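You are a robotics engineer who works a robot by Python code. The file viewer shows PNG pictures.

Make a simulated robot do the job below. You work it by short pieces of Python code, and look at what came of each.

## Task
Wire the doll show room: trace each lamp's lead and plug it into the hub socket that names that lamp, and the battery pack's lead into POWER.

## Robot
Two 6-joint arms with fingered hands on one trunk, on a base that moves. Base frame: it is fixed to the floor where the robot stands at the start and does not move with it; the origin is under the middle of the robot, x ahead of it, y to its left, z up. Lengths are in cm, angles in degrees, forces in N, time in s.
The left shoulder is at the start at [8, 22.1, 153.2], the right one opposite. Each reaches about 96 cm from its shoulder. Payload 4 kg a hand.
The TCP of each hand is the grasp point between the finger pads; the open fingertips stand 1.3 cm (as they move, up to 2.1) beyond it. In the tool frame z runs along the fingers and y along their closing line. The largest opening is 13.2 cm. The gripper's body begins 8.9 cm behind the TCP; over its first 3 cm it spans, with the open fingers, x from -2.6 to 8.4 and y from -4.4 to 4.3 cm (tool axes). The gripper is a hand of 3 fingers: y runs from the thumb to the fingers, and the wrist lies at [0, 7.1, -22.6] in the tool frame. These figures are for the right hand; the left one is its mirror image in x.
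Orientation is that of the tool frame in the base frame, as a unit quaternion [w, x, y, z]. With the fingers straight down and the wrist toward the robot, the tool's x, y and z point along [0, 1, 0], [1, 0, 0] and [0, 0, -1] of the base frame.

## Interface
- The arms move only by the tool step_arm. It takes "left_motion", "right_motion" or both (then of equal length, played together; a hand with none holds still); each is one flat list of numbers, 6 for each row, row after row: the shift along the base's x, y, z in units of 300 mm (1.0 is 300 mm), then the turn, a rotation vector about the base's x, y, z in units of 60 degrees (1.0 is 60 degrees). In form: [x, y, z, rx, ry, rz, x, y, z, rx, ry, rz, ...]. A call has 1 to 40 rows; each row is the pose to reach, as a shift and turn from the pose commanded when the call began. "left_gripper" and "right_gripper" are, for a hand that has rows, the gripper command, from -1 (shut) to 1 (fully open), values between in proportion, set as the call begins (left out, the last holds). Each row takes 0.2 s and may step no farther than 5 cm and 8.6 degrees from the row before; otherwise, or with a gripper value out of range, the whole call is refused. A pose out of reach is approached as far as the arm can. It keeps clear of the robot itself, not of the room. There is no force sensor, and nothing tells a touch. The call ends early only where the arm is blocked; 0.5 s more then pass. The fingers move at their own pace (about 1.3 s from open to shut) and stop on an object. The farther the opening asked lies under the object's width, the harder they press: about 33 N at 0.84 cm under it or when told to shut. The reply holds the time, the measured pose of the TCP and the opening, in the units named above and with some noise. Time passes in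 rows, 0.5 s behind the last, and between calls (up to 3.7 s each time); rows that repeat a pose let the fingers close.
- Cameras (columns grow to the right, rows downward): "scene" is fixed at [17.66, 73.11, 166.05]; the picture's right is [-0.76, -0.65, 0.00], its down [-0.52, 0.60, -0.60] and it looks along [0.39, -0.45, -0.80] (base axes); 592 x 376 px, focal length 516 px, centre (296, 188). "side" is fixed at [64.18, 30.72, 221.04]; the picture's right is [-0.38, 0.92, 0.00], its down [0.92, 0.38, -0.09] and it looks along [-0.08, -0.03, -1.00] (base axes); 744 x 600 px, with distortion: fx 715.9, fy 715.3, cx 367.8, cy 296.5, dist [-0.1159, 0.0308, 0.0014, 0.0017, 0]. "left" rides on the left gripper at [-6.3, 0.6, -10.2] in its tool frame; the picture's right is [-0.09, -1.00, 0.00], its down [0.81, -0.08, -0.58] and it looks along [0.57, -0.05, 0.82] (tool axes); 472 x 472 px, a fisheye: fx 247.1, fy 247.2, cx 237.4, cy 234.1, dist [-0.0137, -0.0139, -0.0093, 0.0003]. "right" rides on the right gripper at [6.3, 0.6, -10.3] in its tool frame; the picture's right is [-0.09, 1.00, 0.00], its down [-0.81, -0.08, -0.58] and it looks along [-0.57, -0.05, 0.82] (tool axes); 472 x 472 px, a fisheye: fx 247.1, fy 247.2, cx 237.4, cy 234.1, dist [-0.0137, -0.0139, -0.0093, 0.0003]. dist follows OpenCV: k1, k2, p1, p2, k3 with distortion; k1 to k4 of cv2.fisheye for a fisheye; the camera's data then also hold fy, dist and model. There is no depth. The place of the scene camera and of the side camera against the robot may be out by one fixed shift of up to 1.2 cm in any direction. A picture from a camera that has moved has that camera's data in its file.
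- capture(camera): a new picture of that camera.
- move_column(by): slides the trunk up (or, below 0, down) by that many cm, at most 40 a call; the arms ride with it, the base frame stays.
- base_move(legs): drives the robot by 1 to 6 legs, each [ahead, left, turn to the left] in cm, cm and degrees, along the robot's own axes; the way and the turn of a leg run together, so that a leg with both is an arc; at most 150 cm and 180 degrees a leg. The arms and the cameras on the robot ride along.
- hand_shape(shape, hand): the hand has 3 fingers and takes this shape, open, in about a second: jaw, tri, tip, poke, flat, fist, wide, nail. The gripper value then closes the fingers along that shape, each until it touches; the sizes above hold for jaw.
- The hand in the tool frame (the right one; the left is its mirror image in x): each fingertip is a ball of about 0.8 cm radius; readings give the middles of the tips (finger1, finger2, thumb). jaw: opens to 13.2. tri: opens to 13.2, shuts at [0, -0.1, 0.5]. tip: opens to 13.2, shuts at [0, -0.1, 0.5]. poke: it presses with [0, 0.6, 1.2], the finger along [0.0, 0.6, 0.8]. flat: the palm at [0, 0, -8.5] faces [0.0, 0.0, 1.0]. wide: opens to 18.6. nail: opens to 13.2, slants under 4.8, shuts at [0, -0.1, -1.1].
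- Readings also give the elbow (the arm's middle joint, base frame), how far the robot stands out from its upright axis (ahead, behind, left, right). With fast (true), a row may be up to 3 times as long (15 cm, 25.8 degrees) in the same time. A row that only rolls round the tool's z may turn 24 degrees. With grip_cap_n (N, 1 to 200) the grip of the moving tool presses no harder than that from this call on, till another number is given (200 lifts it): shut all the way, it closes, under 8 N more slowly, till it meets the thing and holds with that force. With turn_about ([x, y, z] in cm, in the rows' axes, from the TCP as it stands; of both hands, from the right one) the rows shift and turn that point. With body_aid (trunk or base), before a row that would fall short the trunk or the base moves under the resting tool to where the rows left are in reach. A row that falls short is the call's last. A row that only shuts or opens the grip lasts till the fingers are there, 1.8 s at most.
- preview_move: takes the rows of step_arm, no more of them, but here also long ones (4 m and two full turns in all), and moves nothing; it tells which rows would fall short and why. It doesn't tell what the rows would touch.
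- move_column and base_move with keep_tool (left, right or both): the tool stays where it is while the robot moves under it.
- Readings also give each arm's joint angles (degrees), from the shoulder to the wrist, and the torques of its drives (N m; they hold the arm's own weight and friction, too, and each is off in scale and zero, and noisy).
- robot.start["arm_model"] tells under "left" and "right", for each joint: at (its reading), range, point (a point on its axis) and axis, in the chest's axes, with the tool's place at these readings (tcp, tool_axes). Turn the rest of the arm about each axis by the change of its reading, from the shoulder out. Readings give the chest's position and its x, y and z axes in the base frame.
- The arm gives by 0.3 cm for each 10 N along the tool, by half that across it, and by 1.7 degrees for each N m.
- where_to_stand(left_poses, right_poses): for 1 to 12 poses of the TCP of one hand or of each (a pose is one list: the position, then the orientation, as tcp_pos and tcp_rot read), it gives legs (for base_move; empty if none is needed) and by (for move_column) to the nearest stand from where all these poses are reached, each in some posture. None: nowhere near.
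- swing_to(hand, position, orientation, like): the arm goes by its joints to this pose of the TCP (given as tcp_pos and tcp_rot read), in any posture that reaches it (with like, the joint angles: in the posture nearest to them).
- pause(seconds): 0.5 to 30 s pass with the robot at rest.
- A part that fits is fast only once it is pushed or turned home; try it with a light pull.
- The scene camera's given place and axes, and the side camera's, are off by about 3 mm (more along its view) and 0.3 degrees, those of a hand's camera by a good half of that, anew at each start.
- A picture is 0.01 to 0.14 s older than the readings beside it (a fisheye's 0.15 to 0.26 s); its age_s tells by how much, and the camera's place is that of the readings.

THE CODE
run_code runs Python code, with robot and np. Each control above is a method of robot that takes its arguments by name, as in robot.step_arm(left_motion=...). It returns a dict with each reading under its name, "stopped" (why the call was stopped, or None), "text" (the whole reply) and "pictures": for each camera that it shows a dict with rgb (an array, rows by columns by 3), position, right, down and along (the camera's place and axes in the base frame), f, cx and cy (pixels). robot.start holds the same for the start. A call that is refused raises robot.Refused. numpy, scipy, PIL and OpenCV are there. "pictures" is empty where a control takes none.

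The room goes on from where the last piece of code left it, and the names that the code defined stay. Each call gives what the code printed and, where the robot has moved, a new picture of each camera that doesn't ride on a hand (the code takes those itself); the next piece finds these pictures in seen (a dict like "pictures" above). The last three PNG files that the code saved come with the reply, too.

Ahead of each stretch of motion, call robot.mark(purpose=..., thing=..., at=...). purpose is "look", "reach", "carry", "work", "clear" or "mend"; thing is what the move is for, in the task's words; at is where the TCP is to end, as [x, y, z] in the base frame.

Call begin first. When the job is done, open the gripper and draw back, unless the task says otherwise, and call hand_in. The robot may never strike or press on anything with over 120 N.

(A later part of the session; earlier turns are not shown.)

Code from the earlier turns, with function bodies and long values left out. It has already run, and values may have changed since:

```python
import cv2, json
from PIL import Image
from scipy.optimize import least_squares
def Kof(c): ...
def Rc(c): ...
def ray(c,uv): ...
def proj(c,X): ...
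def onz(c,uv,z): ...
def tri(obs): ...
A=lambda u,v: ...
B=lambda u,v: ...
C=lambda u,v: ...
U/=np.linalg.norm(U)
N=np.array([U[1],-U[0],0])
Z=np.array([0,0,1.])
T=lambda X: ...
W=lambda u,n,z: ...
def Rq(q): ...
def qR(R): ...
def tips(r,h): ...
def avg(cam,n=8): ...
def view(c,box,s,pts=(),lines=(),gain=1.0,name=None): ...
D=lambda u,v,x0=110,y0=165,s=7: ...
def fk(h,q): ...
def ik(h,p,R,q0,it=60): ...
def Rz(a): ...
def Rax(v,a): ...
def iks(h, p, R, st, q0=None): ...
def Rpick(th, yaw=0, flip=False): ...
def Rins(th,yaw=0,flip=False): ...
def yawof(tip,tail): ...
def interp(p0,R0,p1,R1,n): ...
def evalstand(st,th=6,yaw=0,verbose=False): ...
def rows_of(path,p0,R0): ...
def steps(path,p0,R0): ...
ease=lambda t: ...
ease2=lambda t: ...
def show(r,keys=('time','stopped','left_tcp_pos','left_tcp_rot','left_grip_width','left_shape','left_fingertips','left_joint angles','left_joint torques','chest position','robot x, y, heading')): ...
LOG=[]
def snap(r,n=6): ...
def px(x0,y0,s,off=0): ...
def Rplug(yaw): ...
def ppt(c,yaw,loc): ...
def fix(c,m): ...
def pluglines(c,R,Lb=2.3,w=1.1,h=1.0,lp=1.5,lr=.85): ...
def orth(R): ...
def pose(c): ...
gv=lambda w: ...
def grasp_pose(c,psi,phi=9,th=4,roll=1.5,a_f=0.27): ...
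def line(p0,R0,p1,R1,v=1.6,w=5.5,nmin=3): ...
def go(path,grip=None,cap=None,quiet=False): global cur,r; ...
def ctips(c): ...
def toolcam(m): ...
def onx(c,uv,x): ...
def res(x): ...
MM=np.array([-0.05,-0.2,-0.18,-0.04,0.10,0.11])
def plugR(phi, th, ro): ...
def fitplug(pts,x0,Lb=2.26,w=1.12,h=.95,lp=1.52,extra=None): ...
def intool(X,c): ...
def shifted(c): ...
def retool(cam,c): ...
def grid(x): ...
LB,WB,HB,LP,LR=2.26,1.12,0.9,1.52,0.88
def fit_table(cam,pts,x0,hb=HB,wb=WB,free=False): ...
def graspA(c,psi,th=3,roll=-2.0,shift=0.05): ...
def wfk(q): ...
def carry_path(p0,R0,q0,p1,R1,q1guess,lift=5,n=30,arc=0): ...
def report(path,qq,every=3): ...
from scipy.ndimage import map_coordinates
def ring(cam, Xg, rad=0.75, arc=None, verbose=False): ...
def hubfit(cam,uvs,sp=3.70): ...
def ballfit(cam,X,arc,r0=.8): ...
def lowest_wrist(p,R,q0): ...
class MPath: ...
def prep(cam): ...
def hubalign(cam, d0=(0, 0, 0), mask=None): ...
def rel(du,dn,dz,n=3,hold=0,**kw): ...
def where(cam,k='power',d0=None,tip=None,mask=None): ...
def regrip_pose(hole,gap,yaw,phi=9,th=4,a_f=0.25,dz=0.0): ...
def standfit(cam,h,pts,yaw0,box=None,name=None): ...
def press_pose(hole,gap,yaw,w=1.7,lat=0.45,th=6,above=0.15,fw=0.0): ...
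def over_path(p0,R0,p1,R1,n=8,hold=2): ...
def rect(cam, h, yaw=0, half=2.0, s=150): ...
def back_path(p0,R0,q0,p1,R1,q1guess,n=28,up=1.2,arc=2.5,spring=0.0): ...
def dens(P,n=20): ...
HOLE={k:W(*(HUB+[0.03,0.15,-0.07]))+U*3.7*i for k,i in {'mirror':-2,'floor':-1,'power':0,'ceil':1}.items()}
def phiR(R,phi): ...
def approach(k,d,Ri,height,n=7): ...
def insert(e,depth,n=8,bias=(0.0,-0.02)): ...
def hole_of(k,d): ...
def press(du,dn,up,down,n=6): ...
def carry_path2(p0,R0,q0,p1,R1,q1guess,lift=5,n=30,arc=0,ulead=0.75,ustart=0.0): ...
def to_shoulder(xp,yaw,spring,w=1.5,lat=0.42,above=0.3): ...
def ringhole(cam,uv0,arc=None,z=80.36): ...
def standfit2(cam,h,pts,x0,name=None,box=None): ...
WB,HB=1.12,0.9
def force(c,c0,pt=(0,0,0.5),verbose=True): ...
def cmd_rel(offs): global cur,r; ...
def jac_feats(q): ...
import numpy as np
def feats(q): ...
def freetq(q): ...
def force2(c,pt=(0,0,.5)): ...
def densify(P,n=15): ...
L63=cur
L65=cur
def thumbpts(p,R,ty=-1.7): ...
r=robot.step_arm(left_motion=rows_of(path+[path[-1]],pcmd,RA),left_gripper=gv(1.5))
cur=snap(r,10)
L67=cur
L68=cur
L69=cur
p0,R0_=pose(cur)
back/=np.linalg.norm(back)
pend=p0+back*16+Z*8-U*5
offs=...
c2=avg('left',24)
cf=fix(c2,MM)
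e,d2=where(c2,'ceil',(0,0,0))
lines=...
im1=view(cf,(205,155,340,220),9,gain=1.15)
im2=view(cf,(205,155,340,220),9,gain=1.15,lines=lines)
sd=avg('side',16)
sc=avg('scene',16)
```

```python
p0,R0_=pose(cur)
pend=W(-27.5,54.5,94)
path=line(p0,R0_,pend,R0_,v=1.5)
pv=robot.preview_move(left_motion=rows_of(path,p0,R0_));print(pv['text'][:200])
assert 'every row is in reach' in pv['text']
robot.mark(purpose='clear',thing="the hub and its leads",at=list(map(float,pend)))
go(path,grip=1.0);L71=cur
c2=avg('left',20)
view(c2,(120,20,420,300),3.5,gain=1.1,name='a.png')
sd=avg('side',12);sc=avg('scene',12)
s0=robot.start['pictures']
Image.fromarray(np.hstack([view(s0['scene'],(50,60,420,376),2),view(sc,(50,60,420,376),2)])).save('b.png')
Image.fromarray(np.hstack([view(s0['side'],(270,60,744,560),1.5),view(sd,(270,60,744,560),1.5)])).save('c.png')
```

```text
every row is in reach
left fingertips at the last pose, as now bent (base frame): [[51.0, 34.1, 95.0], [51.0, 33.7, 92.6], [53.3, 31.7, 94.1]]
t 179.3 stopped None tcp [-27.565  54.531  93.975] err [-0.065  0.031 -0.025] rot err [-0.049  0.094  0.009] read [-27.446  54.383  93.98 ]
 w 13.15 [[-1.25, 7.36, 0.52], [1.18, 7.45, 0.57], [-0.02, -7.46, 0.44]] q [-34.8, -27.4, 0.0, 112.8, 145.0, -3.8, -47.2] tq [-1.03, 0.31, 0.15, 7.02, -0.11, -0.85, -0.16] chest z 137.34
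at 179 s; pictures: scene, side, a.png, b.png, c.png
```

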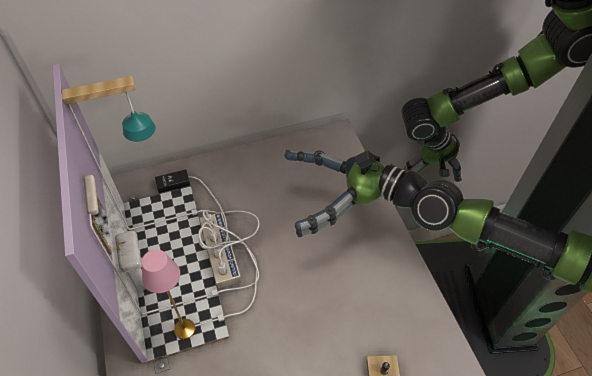

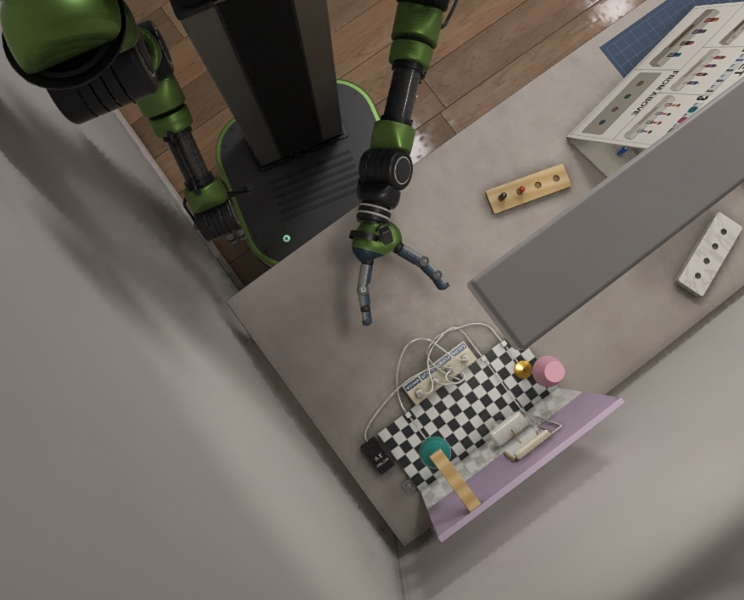

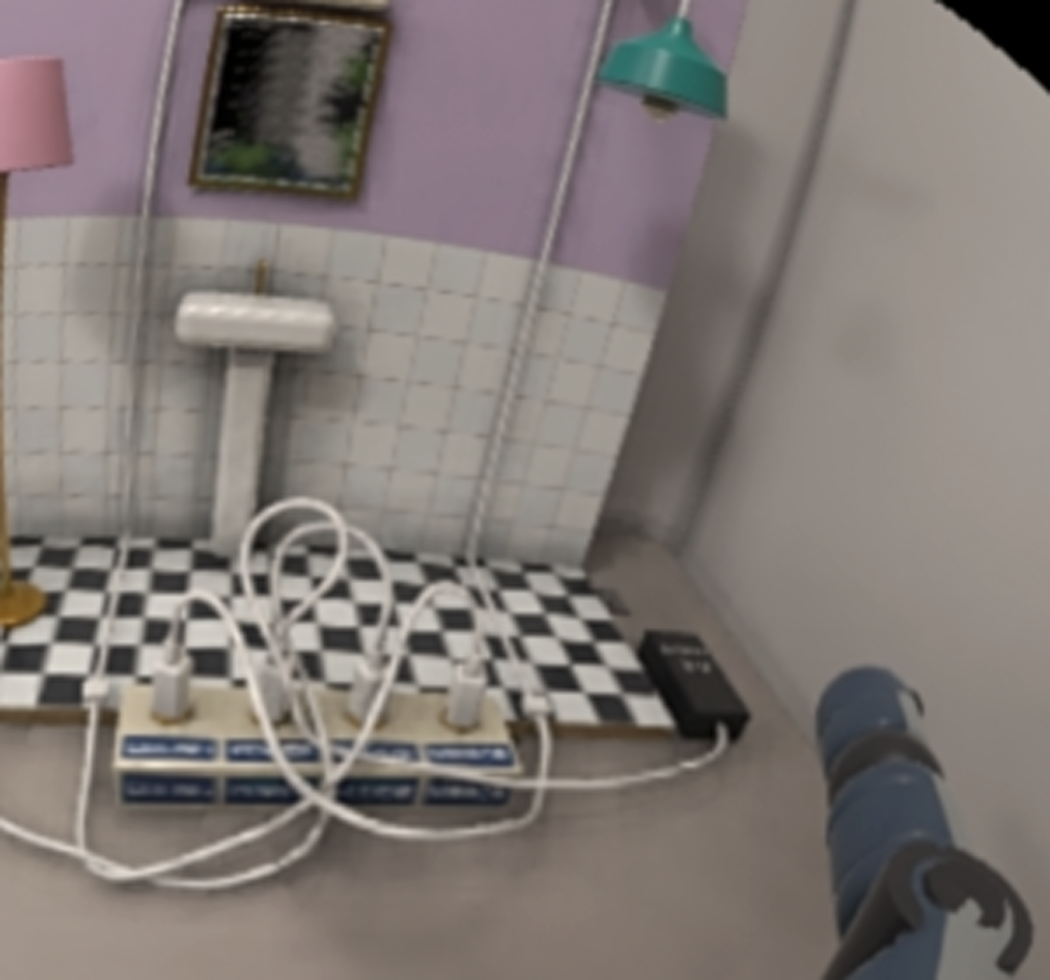

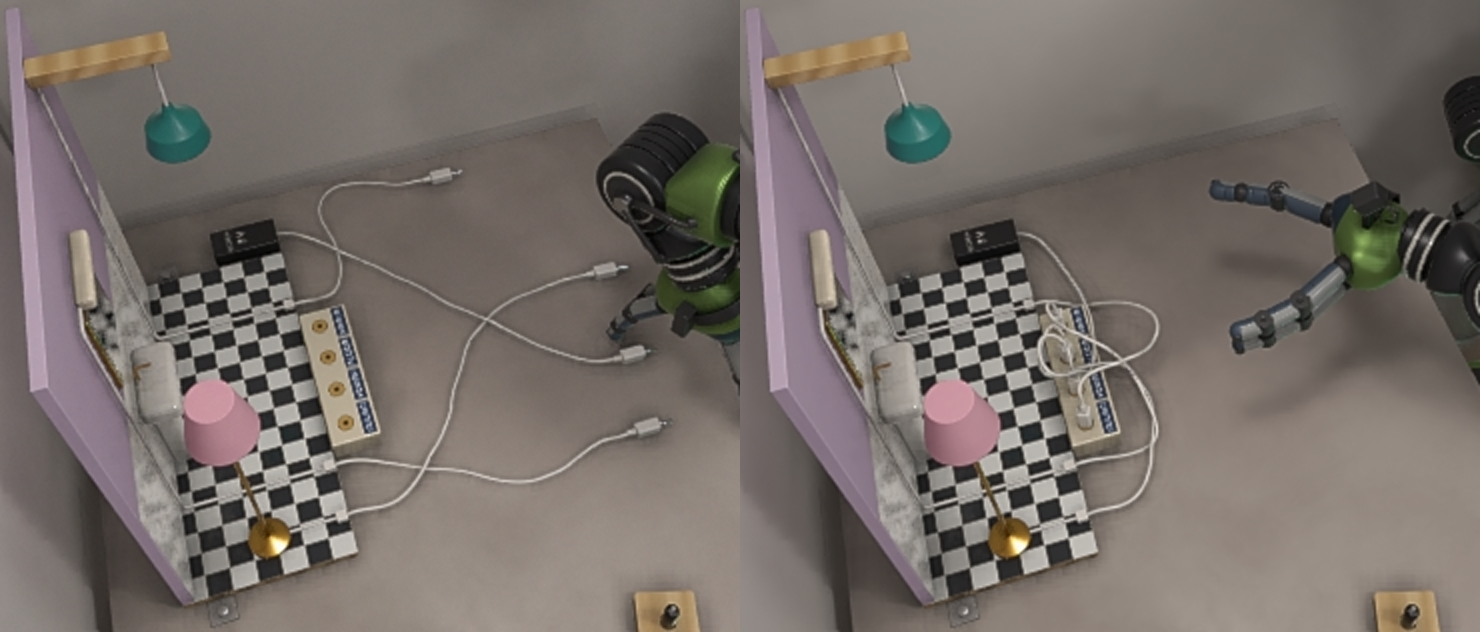

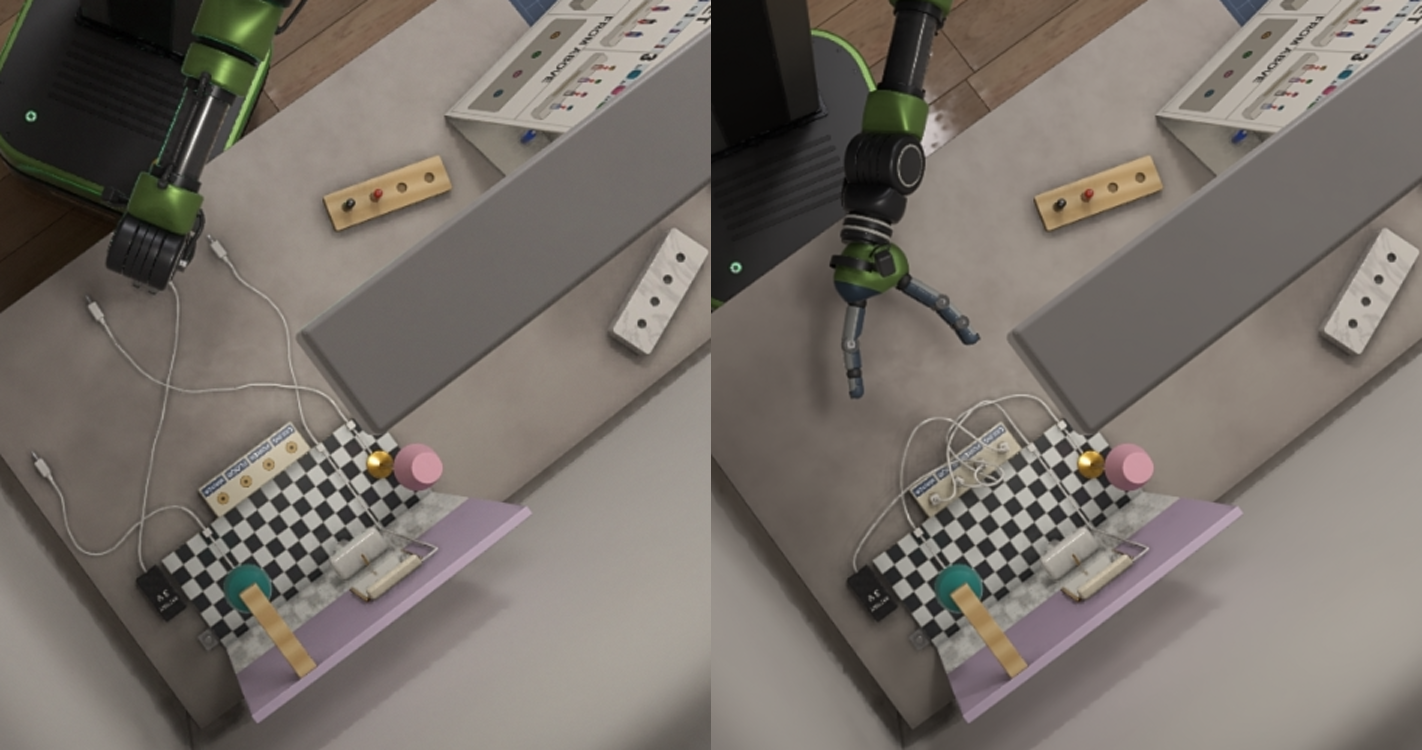

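```python
ims=[view(L67,(240,225,290,300),9,gain=1.3),view(L69,(240,215,290,290),9,gain=1.3),view(L69,(180,215,230,290),9,gain=1.3)]
Image.fromarray(np.hstack(ims)).save('a.png')
view(L65,(275,180,415,255),9,gain=1.3,name='b.png')
for i in (25,26,36,37,38,59,60): 
    print(i,[T(t).round(2) for t in ctips(LOG[i])][1],(T(np.array(LOG[i]['r']['left_tcp_pos']))+T(pose(LOG[i])[1]@np.array(LOG[i]['r']['left_fingertips'][1]))).round(2))
for c in (L68,L69): print([T(t).round(2) for t in ctips(c)][1],(T(np.array(c['r']['left_tcp_pos']))+T(pose(c)[1]@np.array(c['r']['left_fingertips'][1]))).round(2))
```

```text
25 [-26.91  70.33  83.44] [-26.96  70.32  83.43]
26 [-26.92  70.21  83.39] [-27.04  70.28  83.41]
36 [-30.65  70.09  83.84] [-30.54  70.24  83.86]
37 [-30.77  70.06  83.35] [-30.8   70.01  83.44]
38 [-30.82  70.04  83.37] [-30.81  70.    83.42]
59 [-34.35  70.32  83.21] [-34.34  70.22  83.22]
60 [-34.19  70.33  83.08] [-34.04  70.31  83.3 ]
[-23.47  70.17  83.52] [-23.28  70.27  83.47]
[-23.4   70.15  83.06] [-23.21  70.23  83.12]
at 179 s; pictures: a.png, b.png
```

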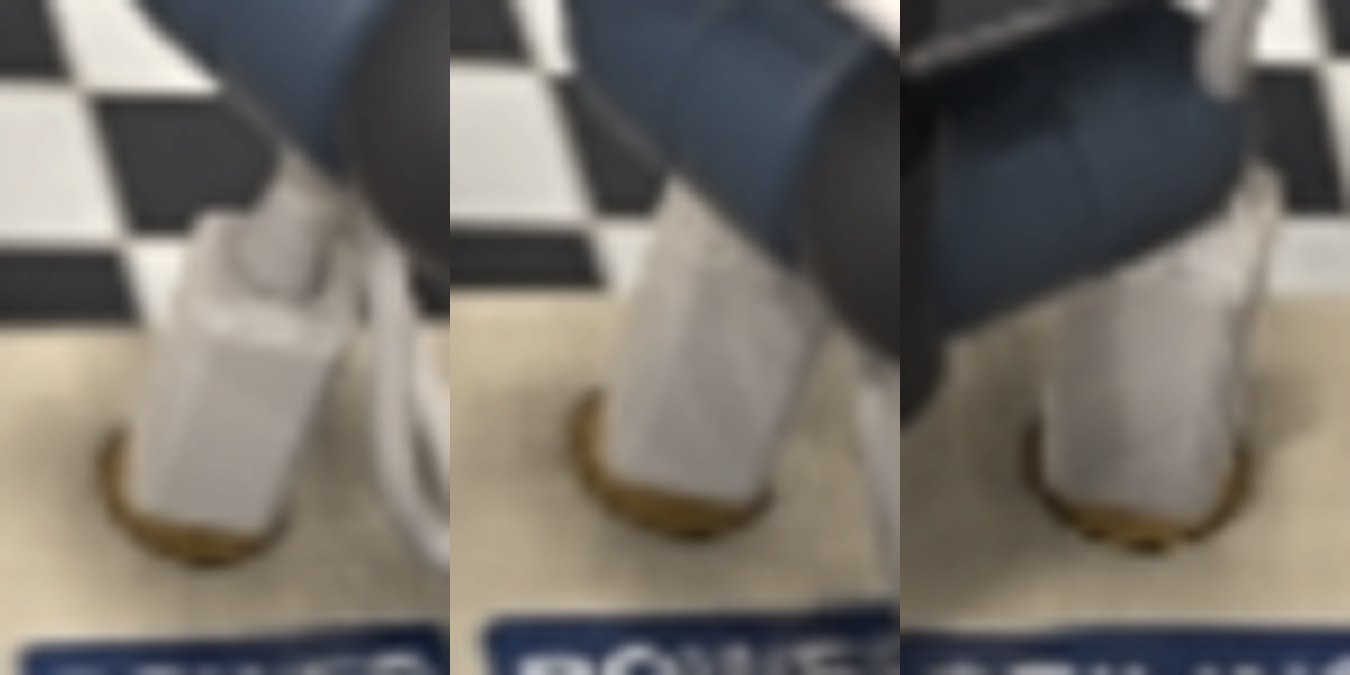

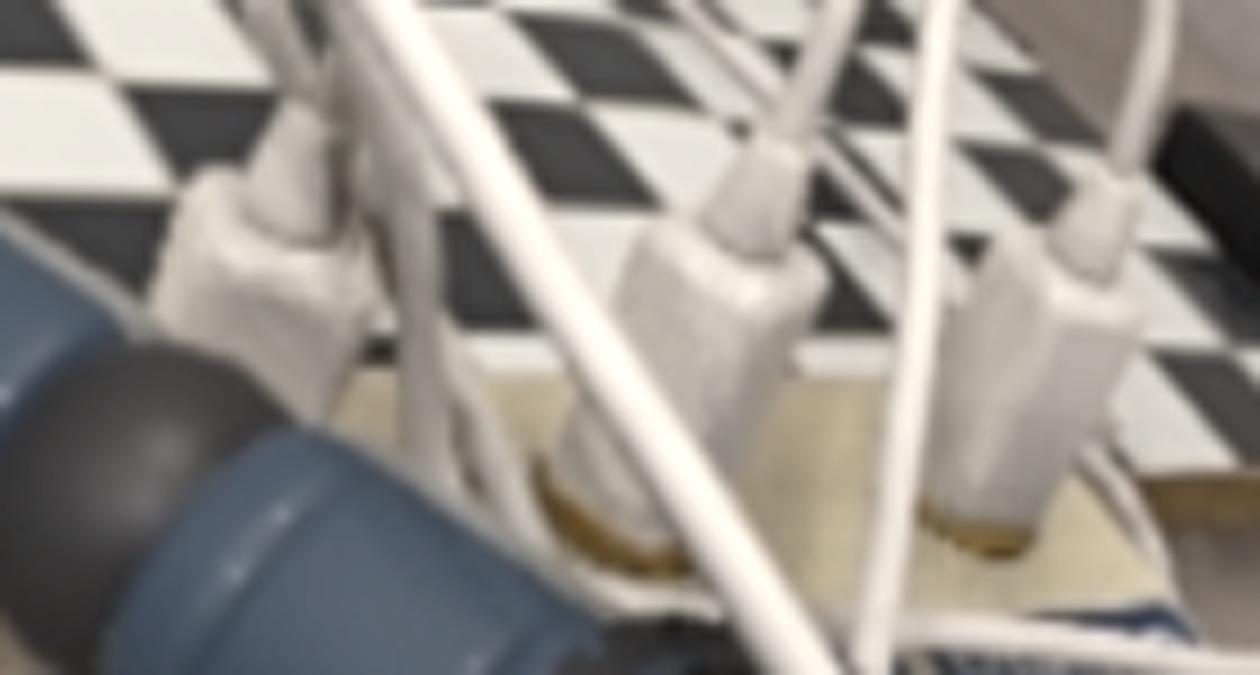

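```python
def toprect(cam,k,arc,label,half=1.2,s=130,z=80.38):
    c=fix(cam,MM);X=HOLE[k].copy();X[2]=z
    # ring outline fit with the radius held at 0.70
    im=cam['rgb'].astype(float);g=im[...,0]*.5+im[...,1]*.5
    for it in range(4):
        P_=[]
        for a_ in np.radians(np.arange(arc[0],arc[1],6)):
            dd=np.cos(a_)*U+np.sin(a_)*N;rs=np.linspace(.55,.95,41) if it else np.linspace(.45,1.0,41)
            uv=proj(c,X+rs[:,None]*dd);v=map_coordinates(g,[uv[:,1],uv[:,0]],order=3);v=v-np.linspace(v[0],v[-1],41)*0.5;i=np.argmin(v)
            if 2<i<38: P_.append(T(X+rs[i]*dd)[:2])
        P_=np.array(P_);s_=least_squares(lambda x:np.linalg.norm(P_-x,axis=1)-.70,T(X)[:2],loss='soft_l1',f_scale=.02);X=W(*s_.x,z)
    aa,bb=np.meshgrid(np.arange(-half,half,1/s),np.arange(half,-half,-1/s))
    XX=X-aa[...,None]*U+bb[...,None]*N;uv=proj(c,XX.reshape(-1,3)).reshape(*aa.shape,2).astype(np.float32)
    o=np.clip(cv2.remap(cam['rgb'],uv[...,0],uv[...,1],cv2.INTER_CUBIC)*1.35,0,255).astype(np.uint8)
    m=int(half*s);cv2.circle(o,(m,m),int(.7*s),(0,255,0),1);cv2.circle(o,(m,m),int(.45*s),(255,0,0),1);cv2.circle(o,(m,m),2,(255,0,0),-1)
    v=T(np.array(c['position'])-X);cv2.putText(o,'%s el%d az%d'%(label,np.degrees(np.arctan2(v[2],np.hypot(*v[:2]))),np.degrees(np.arctan2(v[0],-v[1]))),(3,14),0,.45,(255,255,0),1)
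    return o
row1=[toprect(LOG[26],'power',(180,360),'POW load'),toprect(L67,'power',(215,385),'POW L67'),toprect(L69,'power',(215,385),'POW L69'),toprect(L69,'ceil',(180,360),'CEIL load')]
row2=[toprect(LOG[60],'mirror',(180,360),'MIR load'),toprect(LOG[59],'mirror',(180,360),'MIR 10N'),toprect(L65,'mirror',(260,350),'MIR L65'),toprect(L68,'ceil',(180,360),'CEIL 9N')]
Image.fromarray(np.vstack([np.hstack(row1),np.hstack(row2)])).save('a.png')
th_=[]
for i in list(range(43,61))+[LOG.index(L63) if False else 65,66,67]:
    c=fix(LOG[i],MM);uv=proj(c,HOLE['floor']+Z*0.6);im=view(c,(uv[0]-22,uv[1]-25,int(uv[0]-22)+44,int(uv[1]-25)+50),4,gain=1.3);cv2.putText(im,str(i),(3,14),0,.5,(255,255,0),1);th_.append(im)
Image.fromarray(np.vstack([np.hstack(th_[j:j+7]) for j in (0,7,14)])).save('b.png')
```

```text
at 179 s; pictures: a.png, b.png
```

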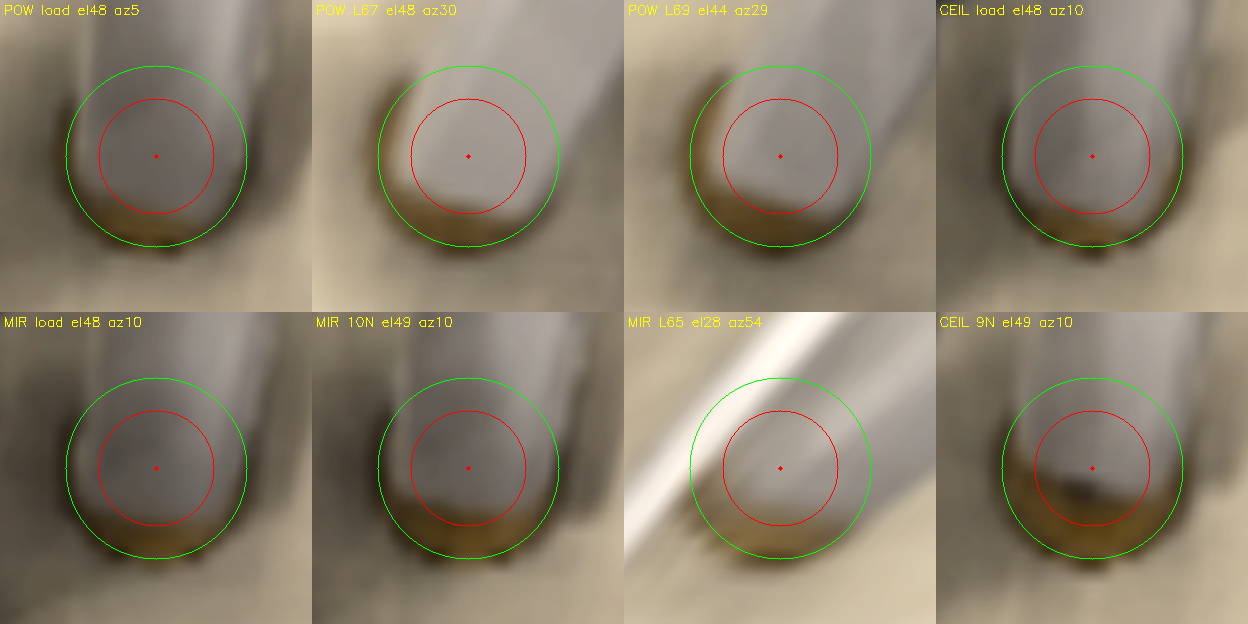

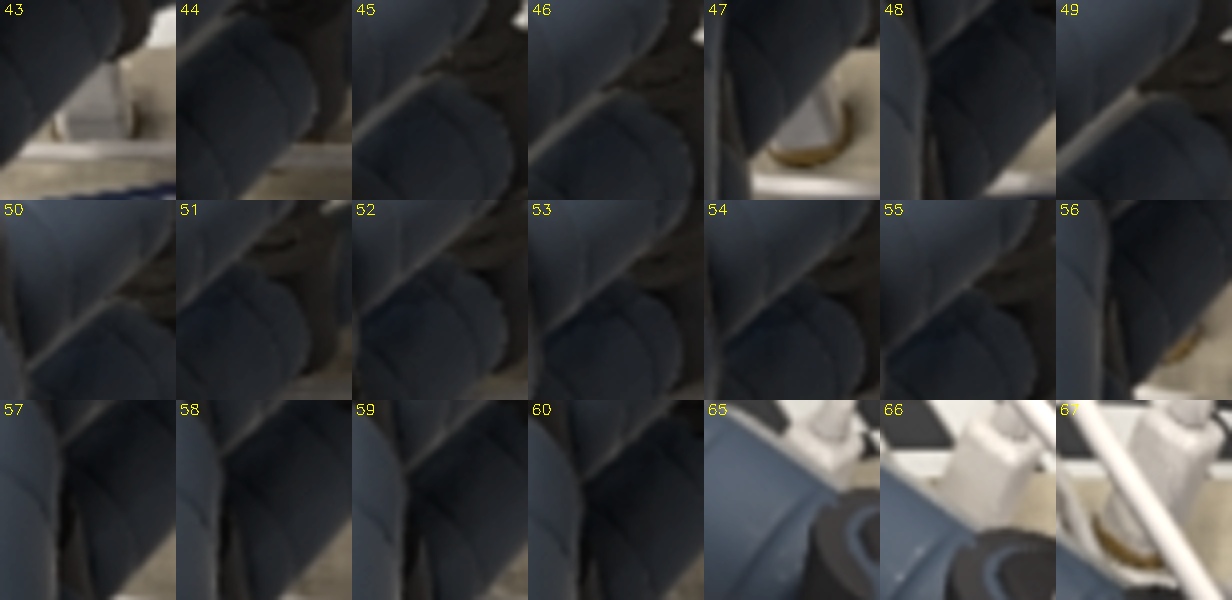

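```python
row=[toprect(LOG[47],'floor',(150,300),'FLO 47'),toprect(LOG[67],'floor',(265,375),'FLO 67'),toprect(LOG[38],'floor',(225,315),'FLO load')]
Image.fromarray(np.hstack(row)).save('a.png')
c2=avg('left',40)
view(c2,(155,195,275,240),10,gain=1.15,name='b.png')
print({k:r[k] for k in r if 'grip_width' in k or 'tcp_pos' in k})
```

```text
{'left_tcp_pos': [51.56, 32.44, 93.98], 'left_grip_width': 13.15, 'right_tcp_pos': [44.77, -12.61, 59.07], 'right_grip_width': 13.17}
at 179 s; pictures: a.png, b.png
```

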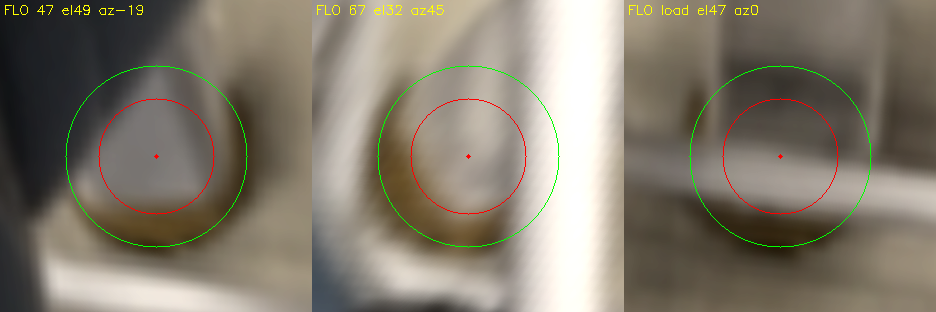

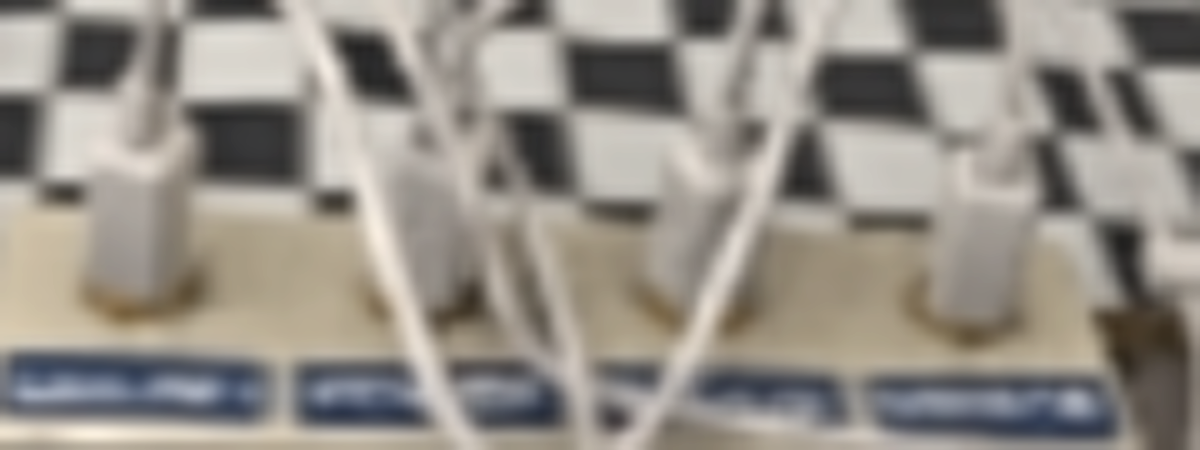

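Request:
hand_in()

```text
Handed in.
```

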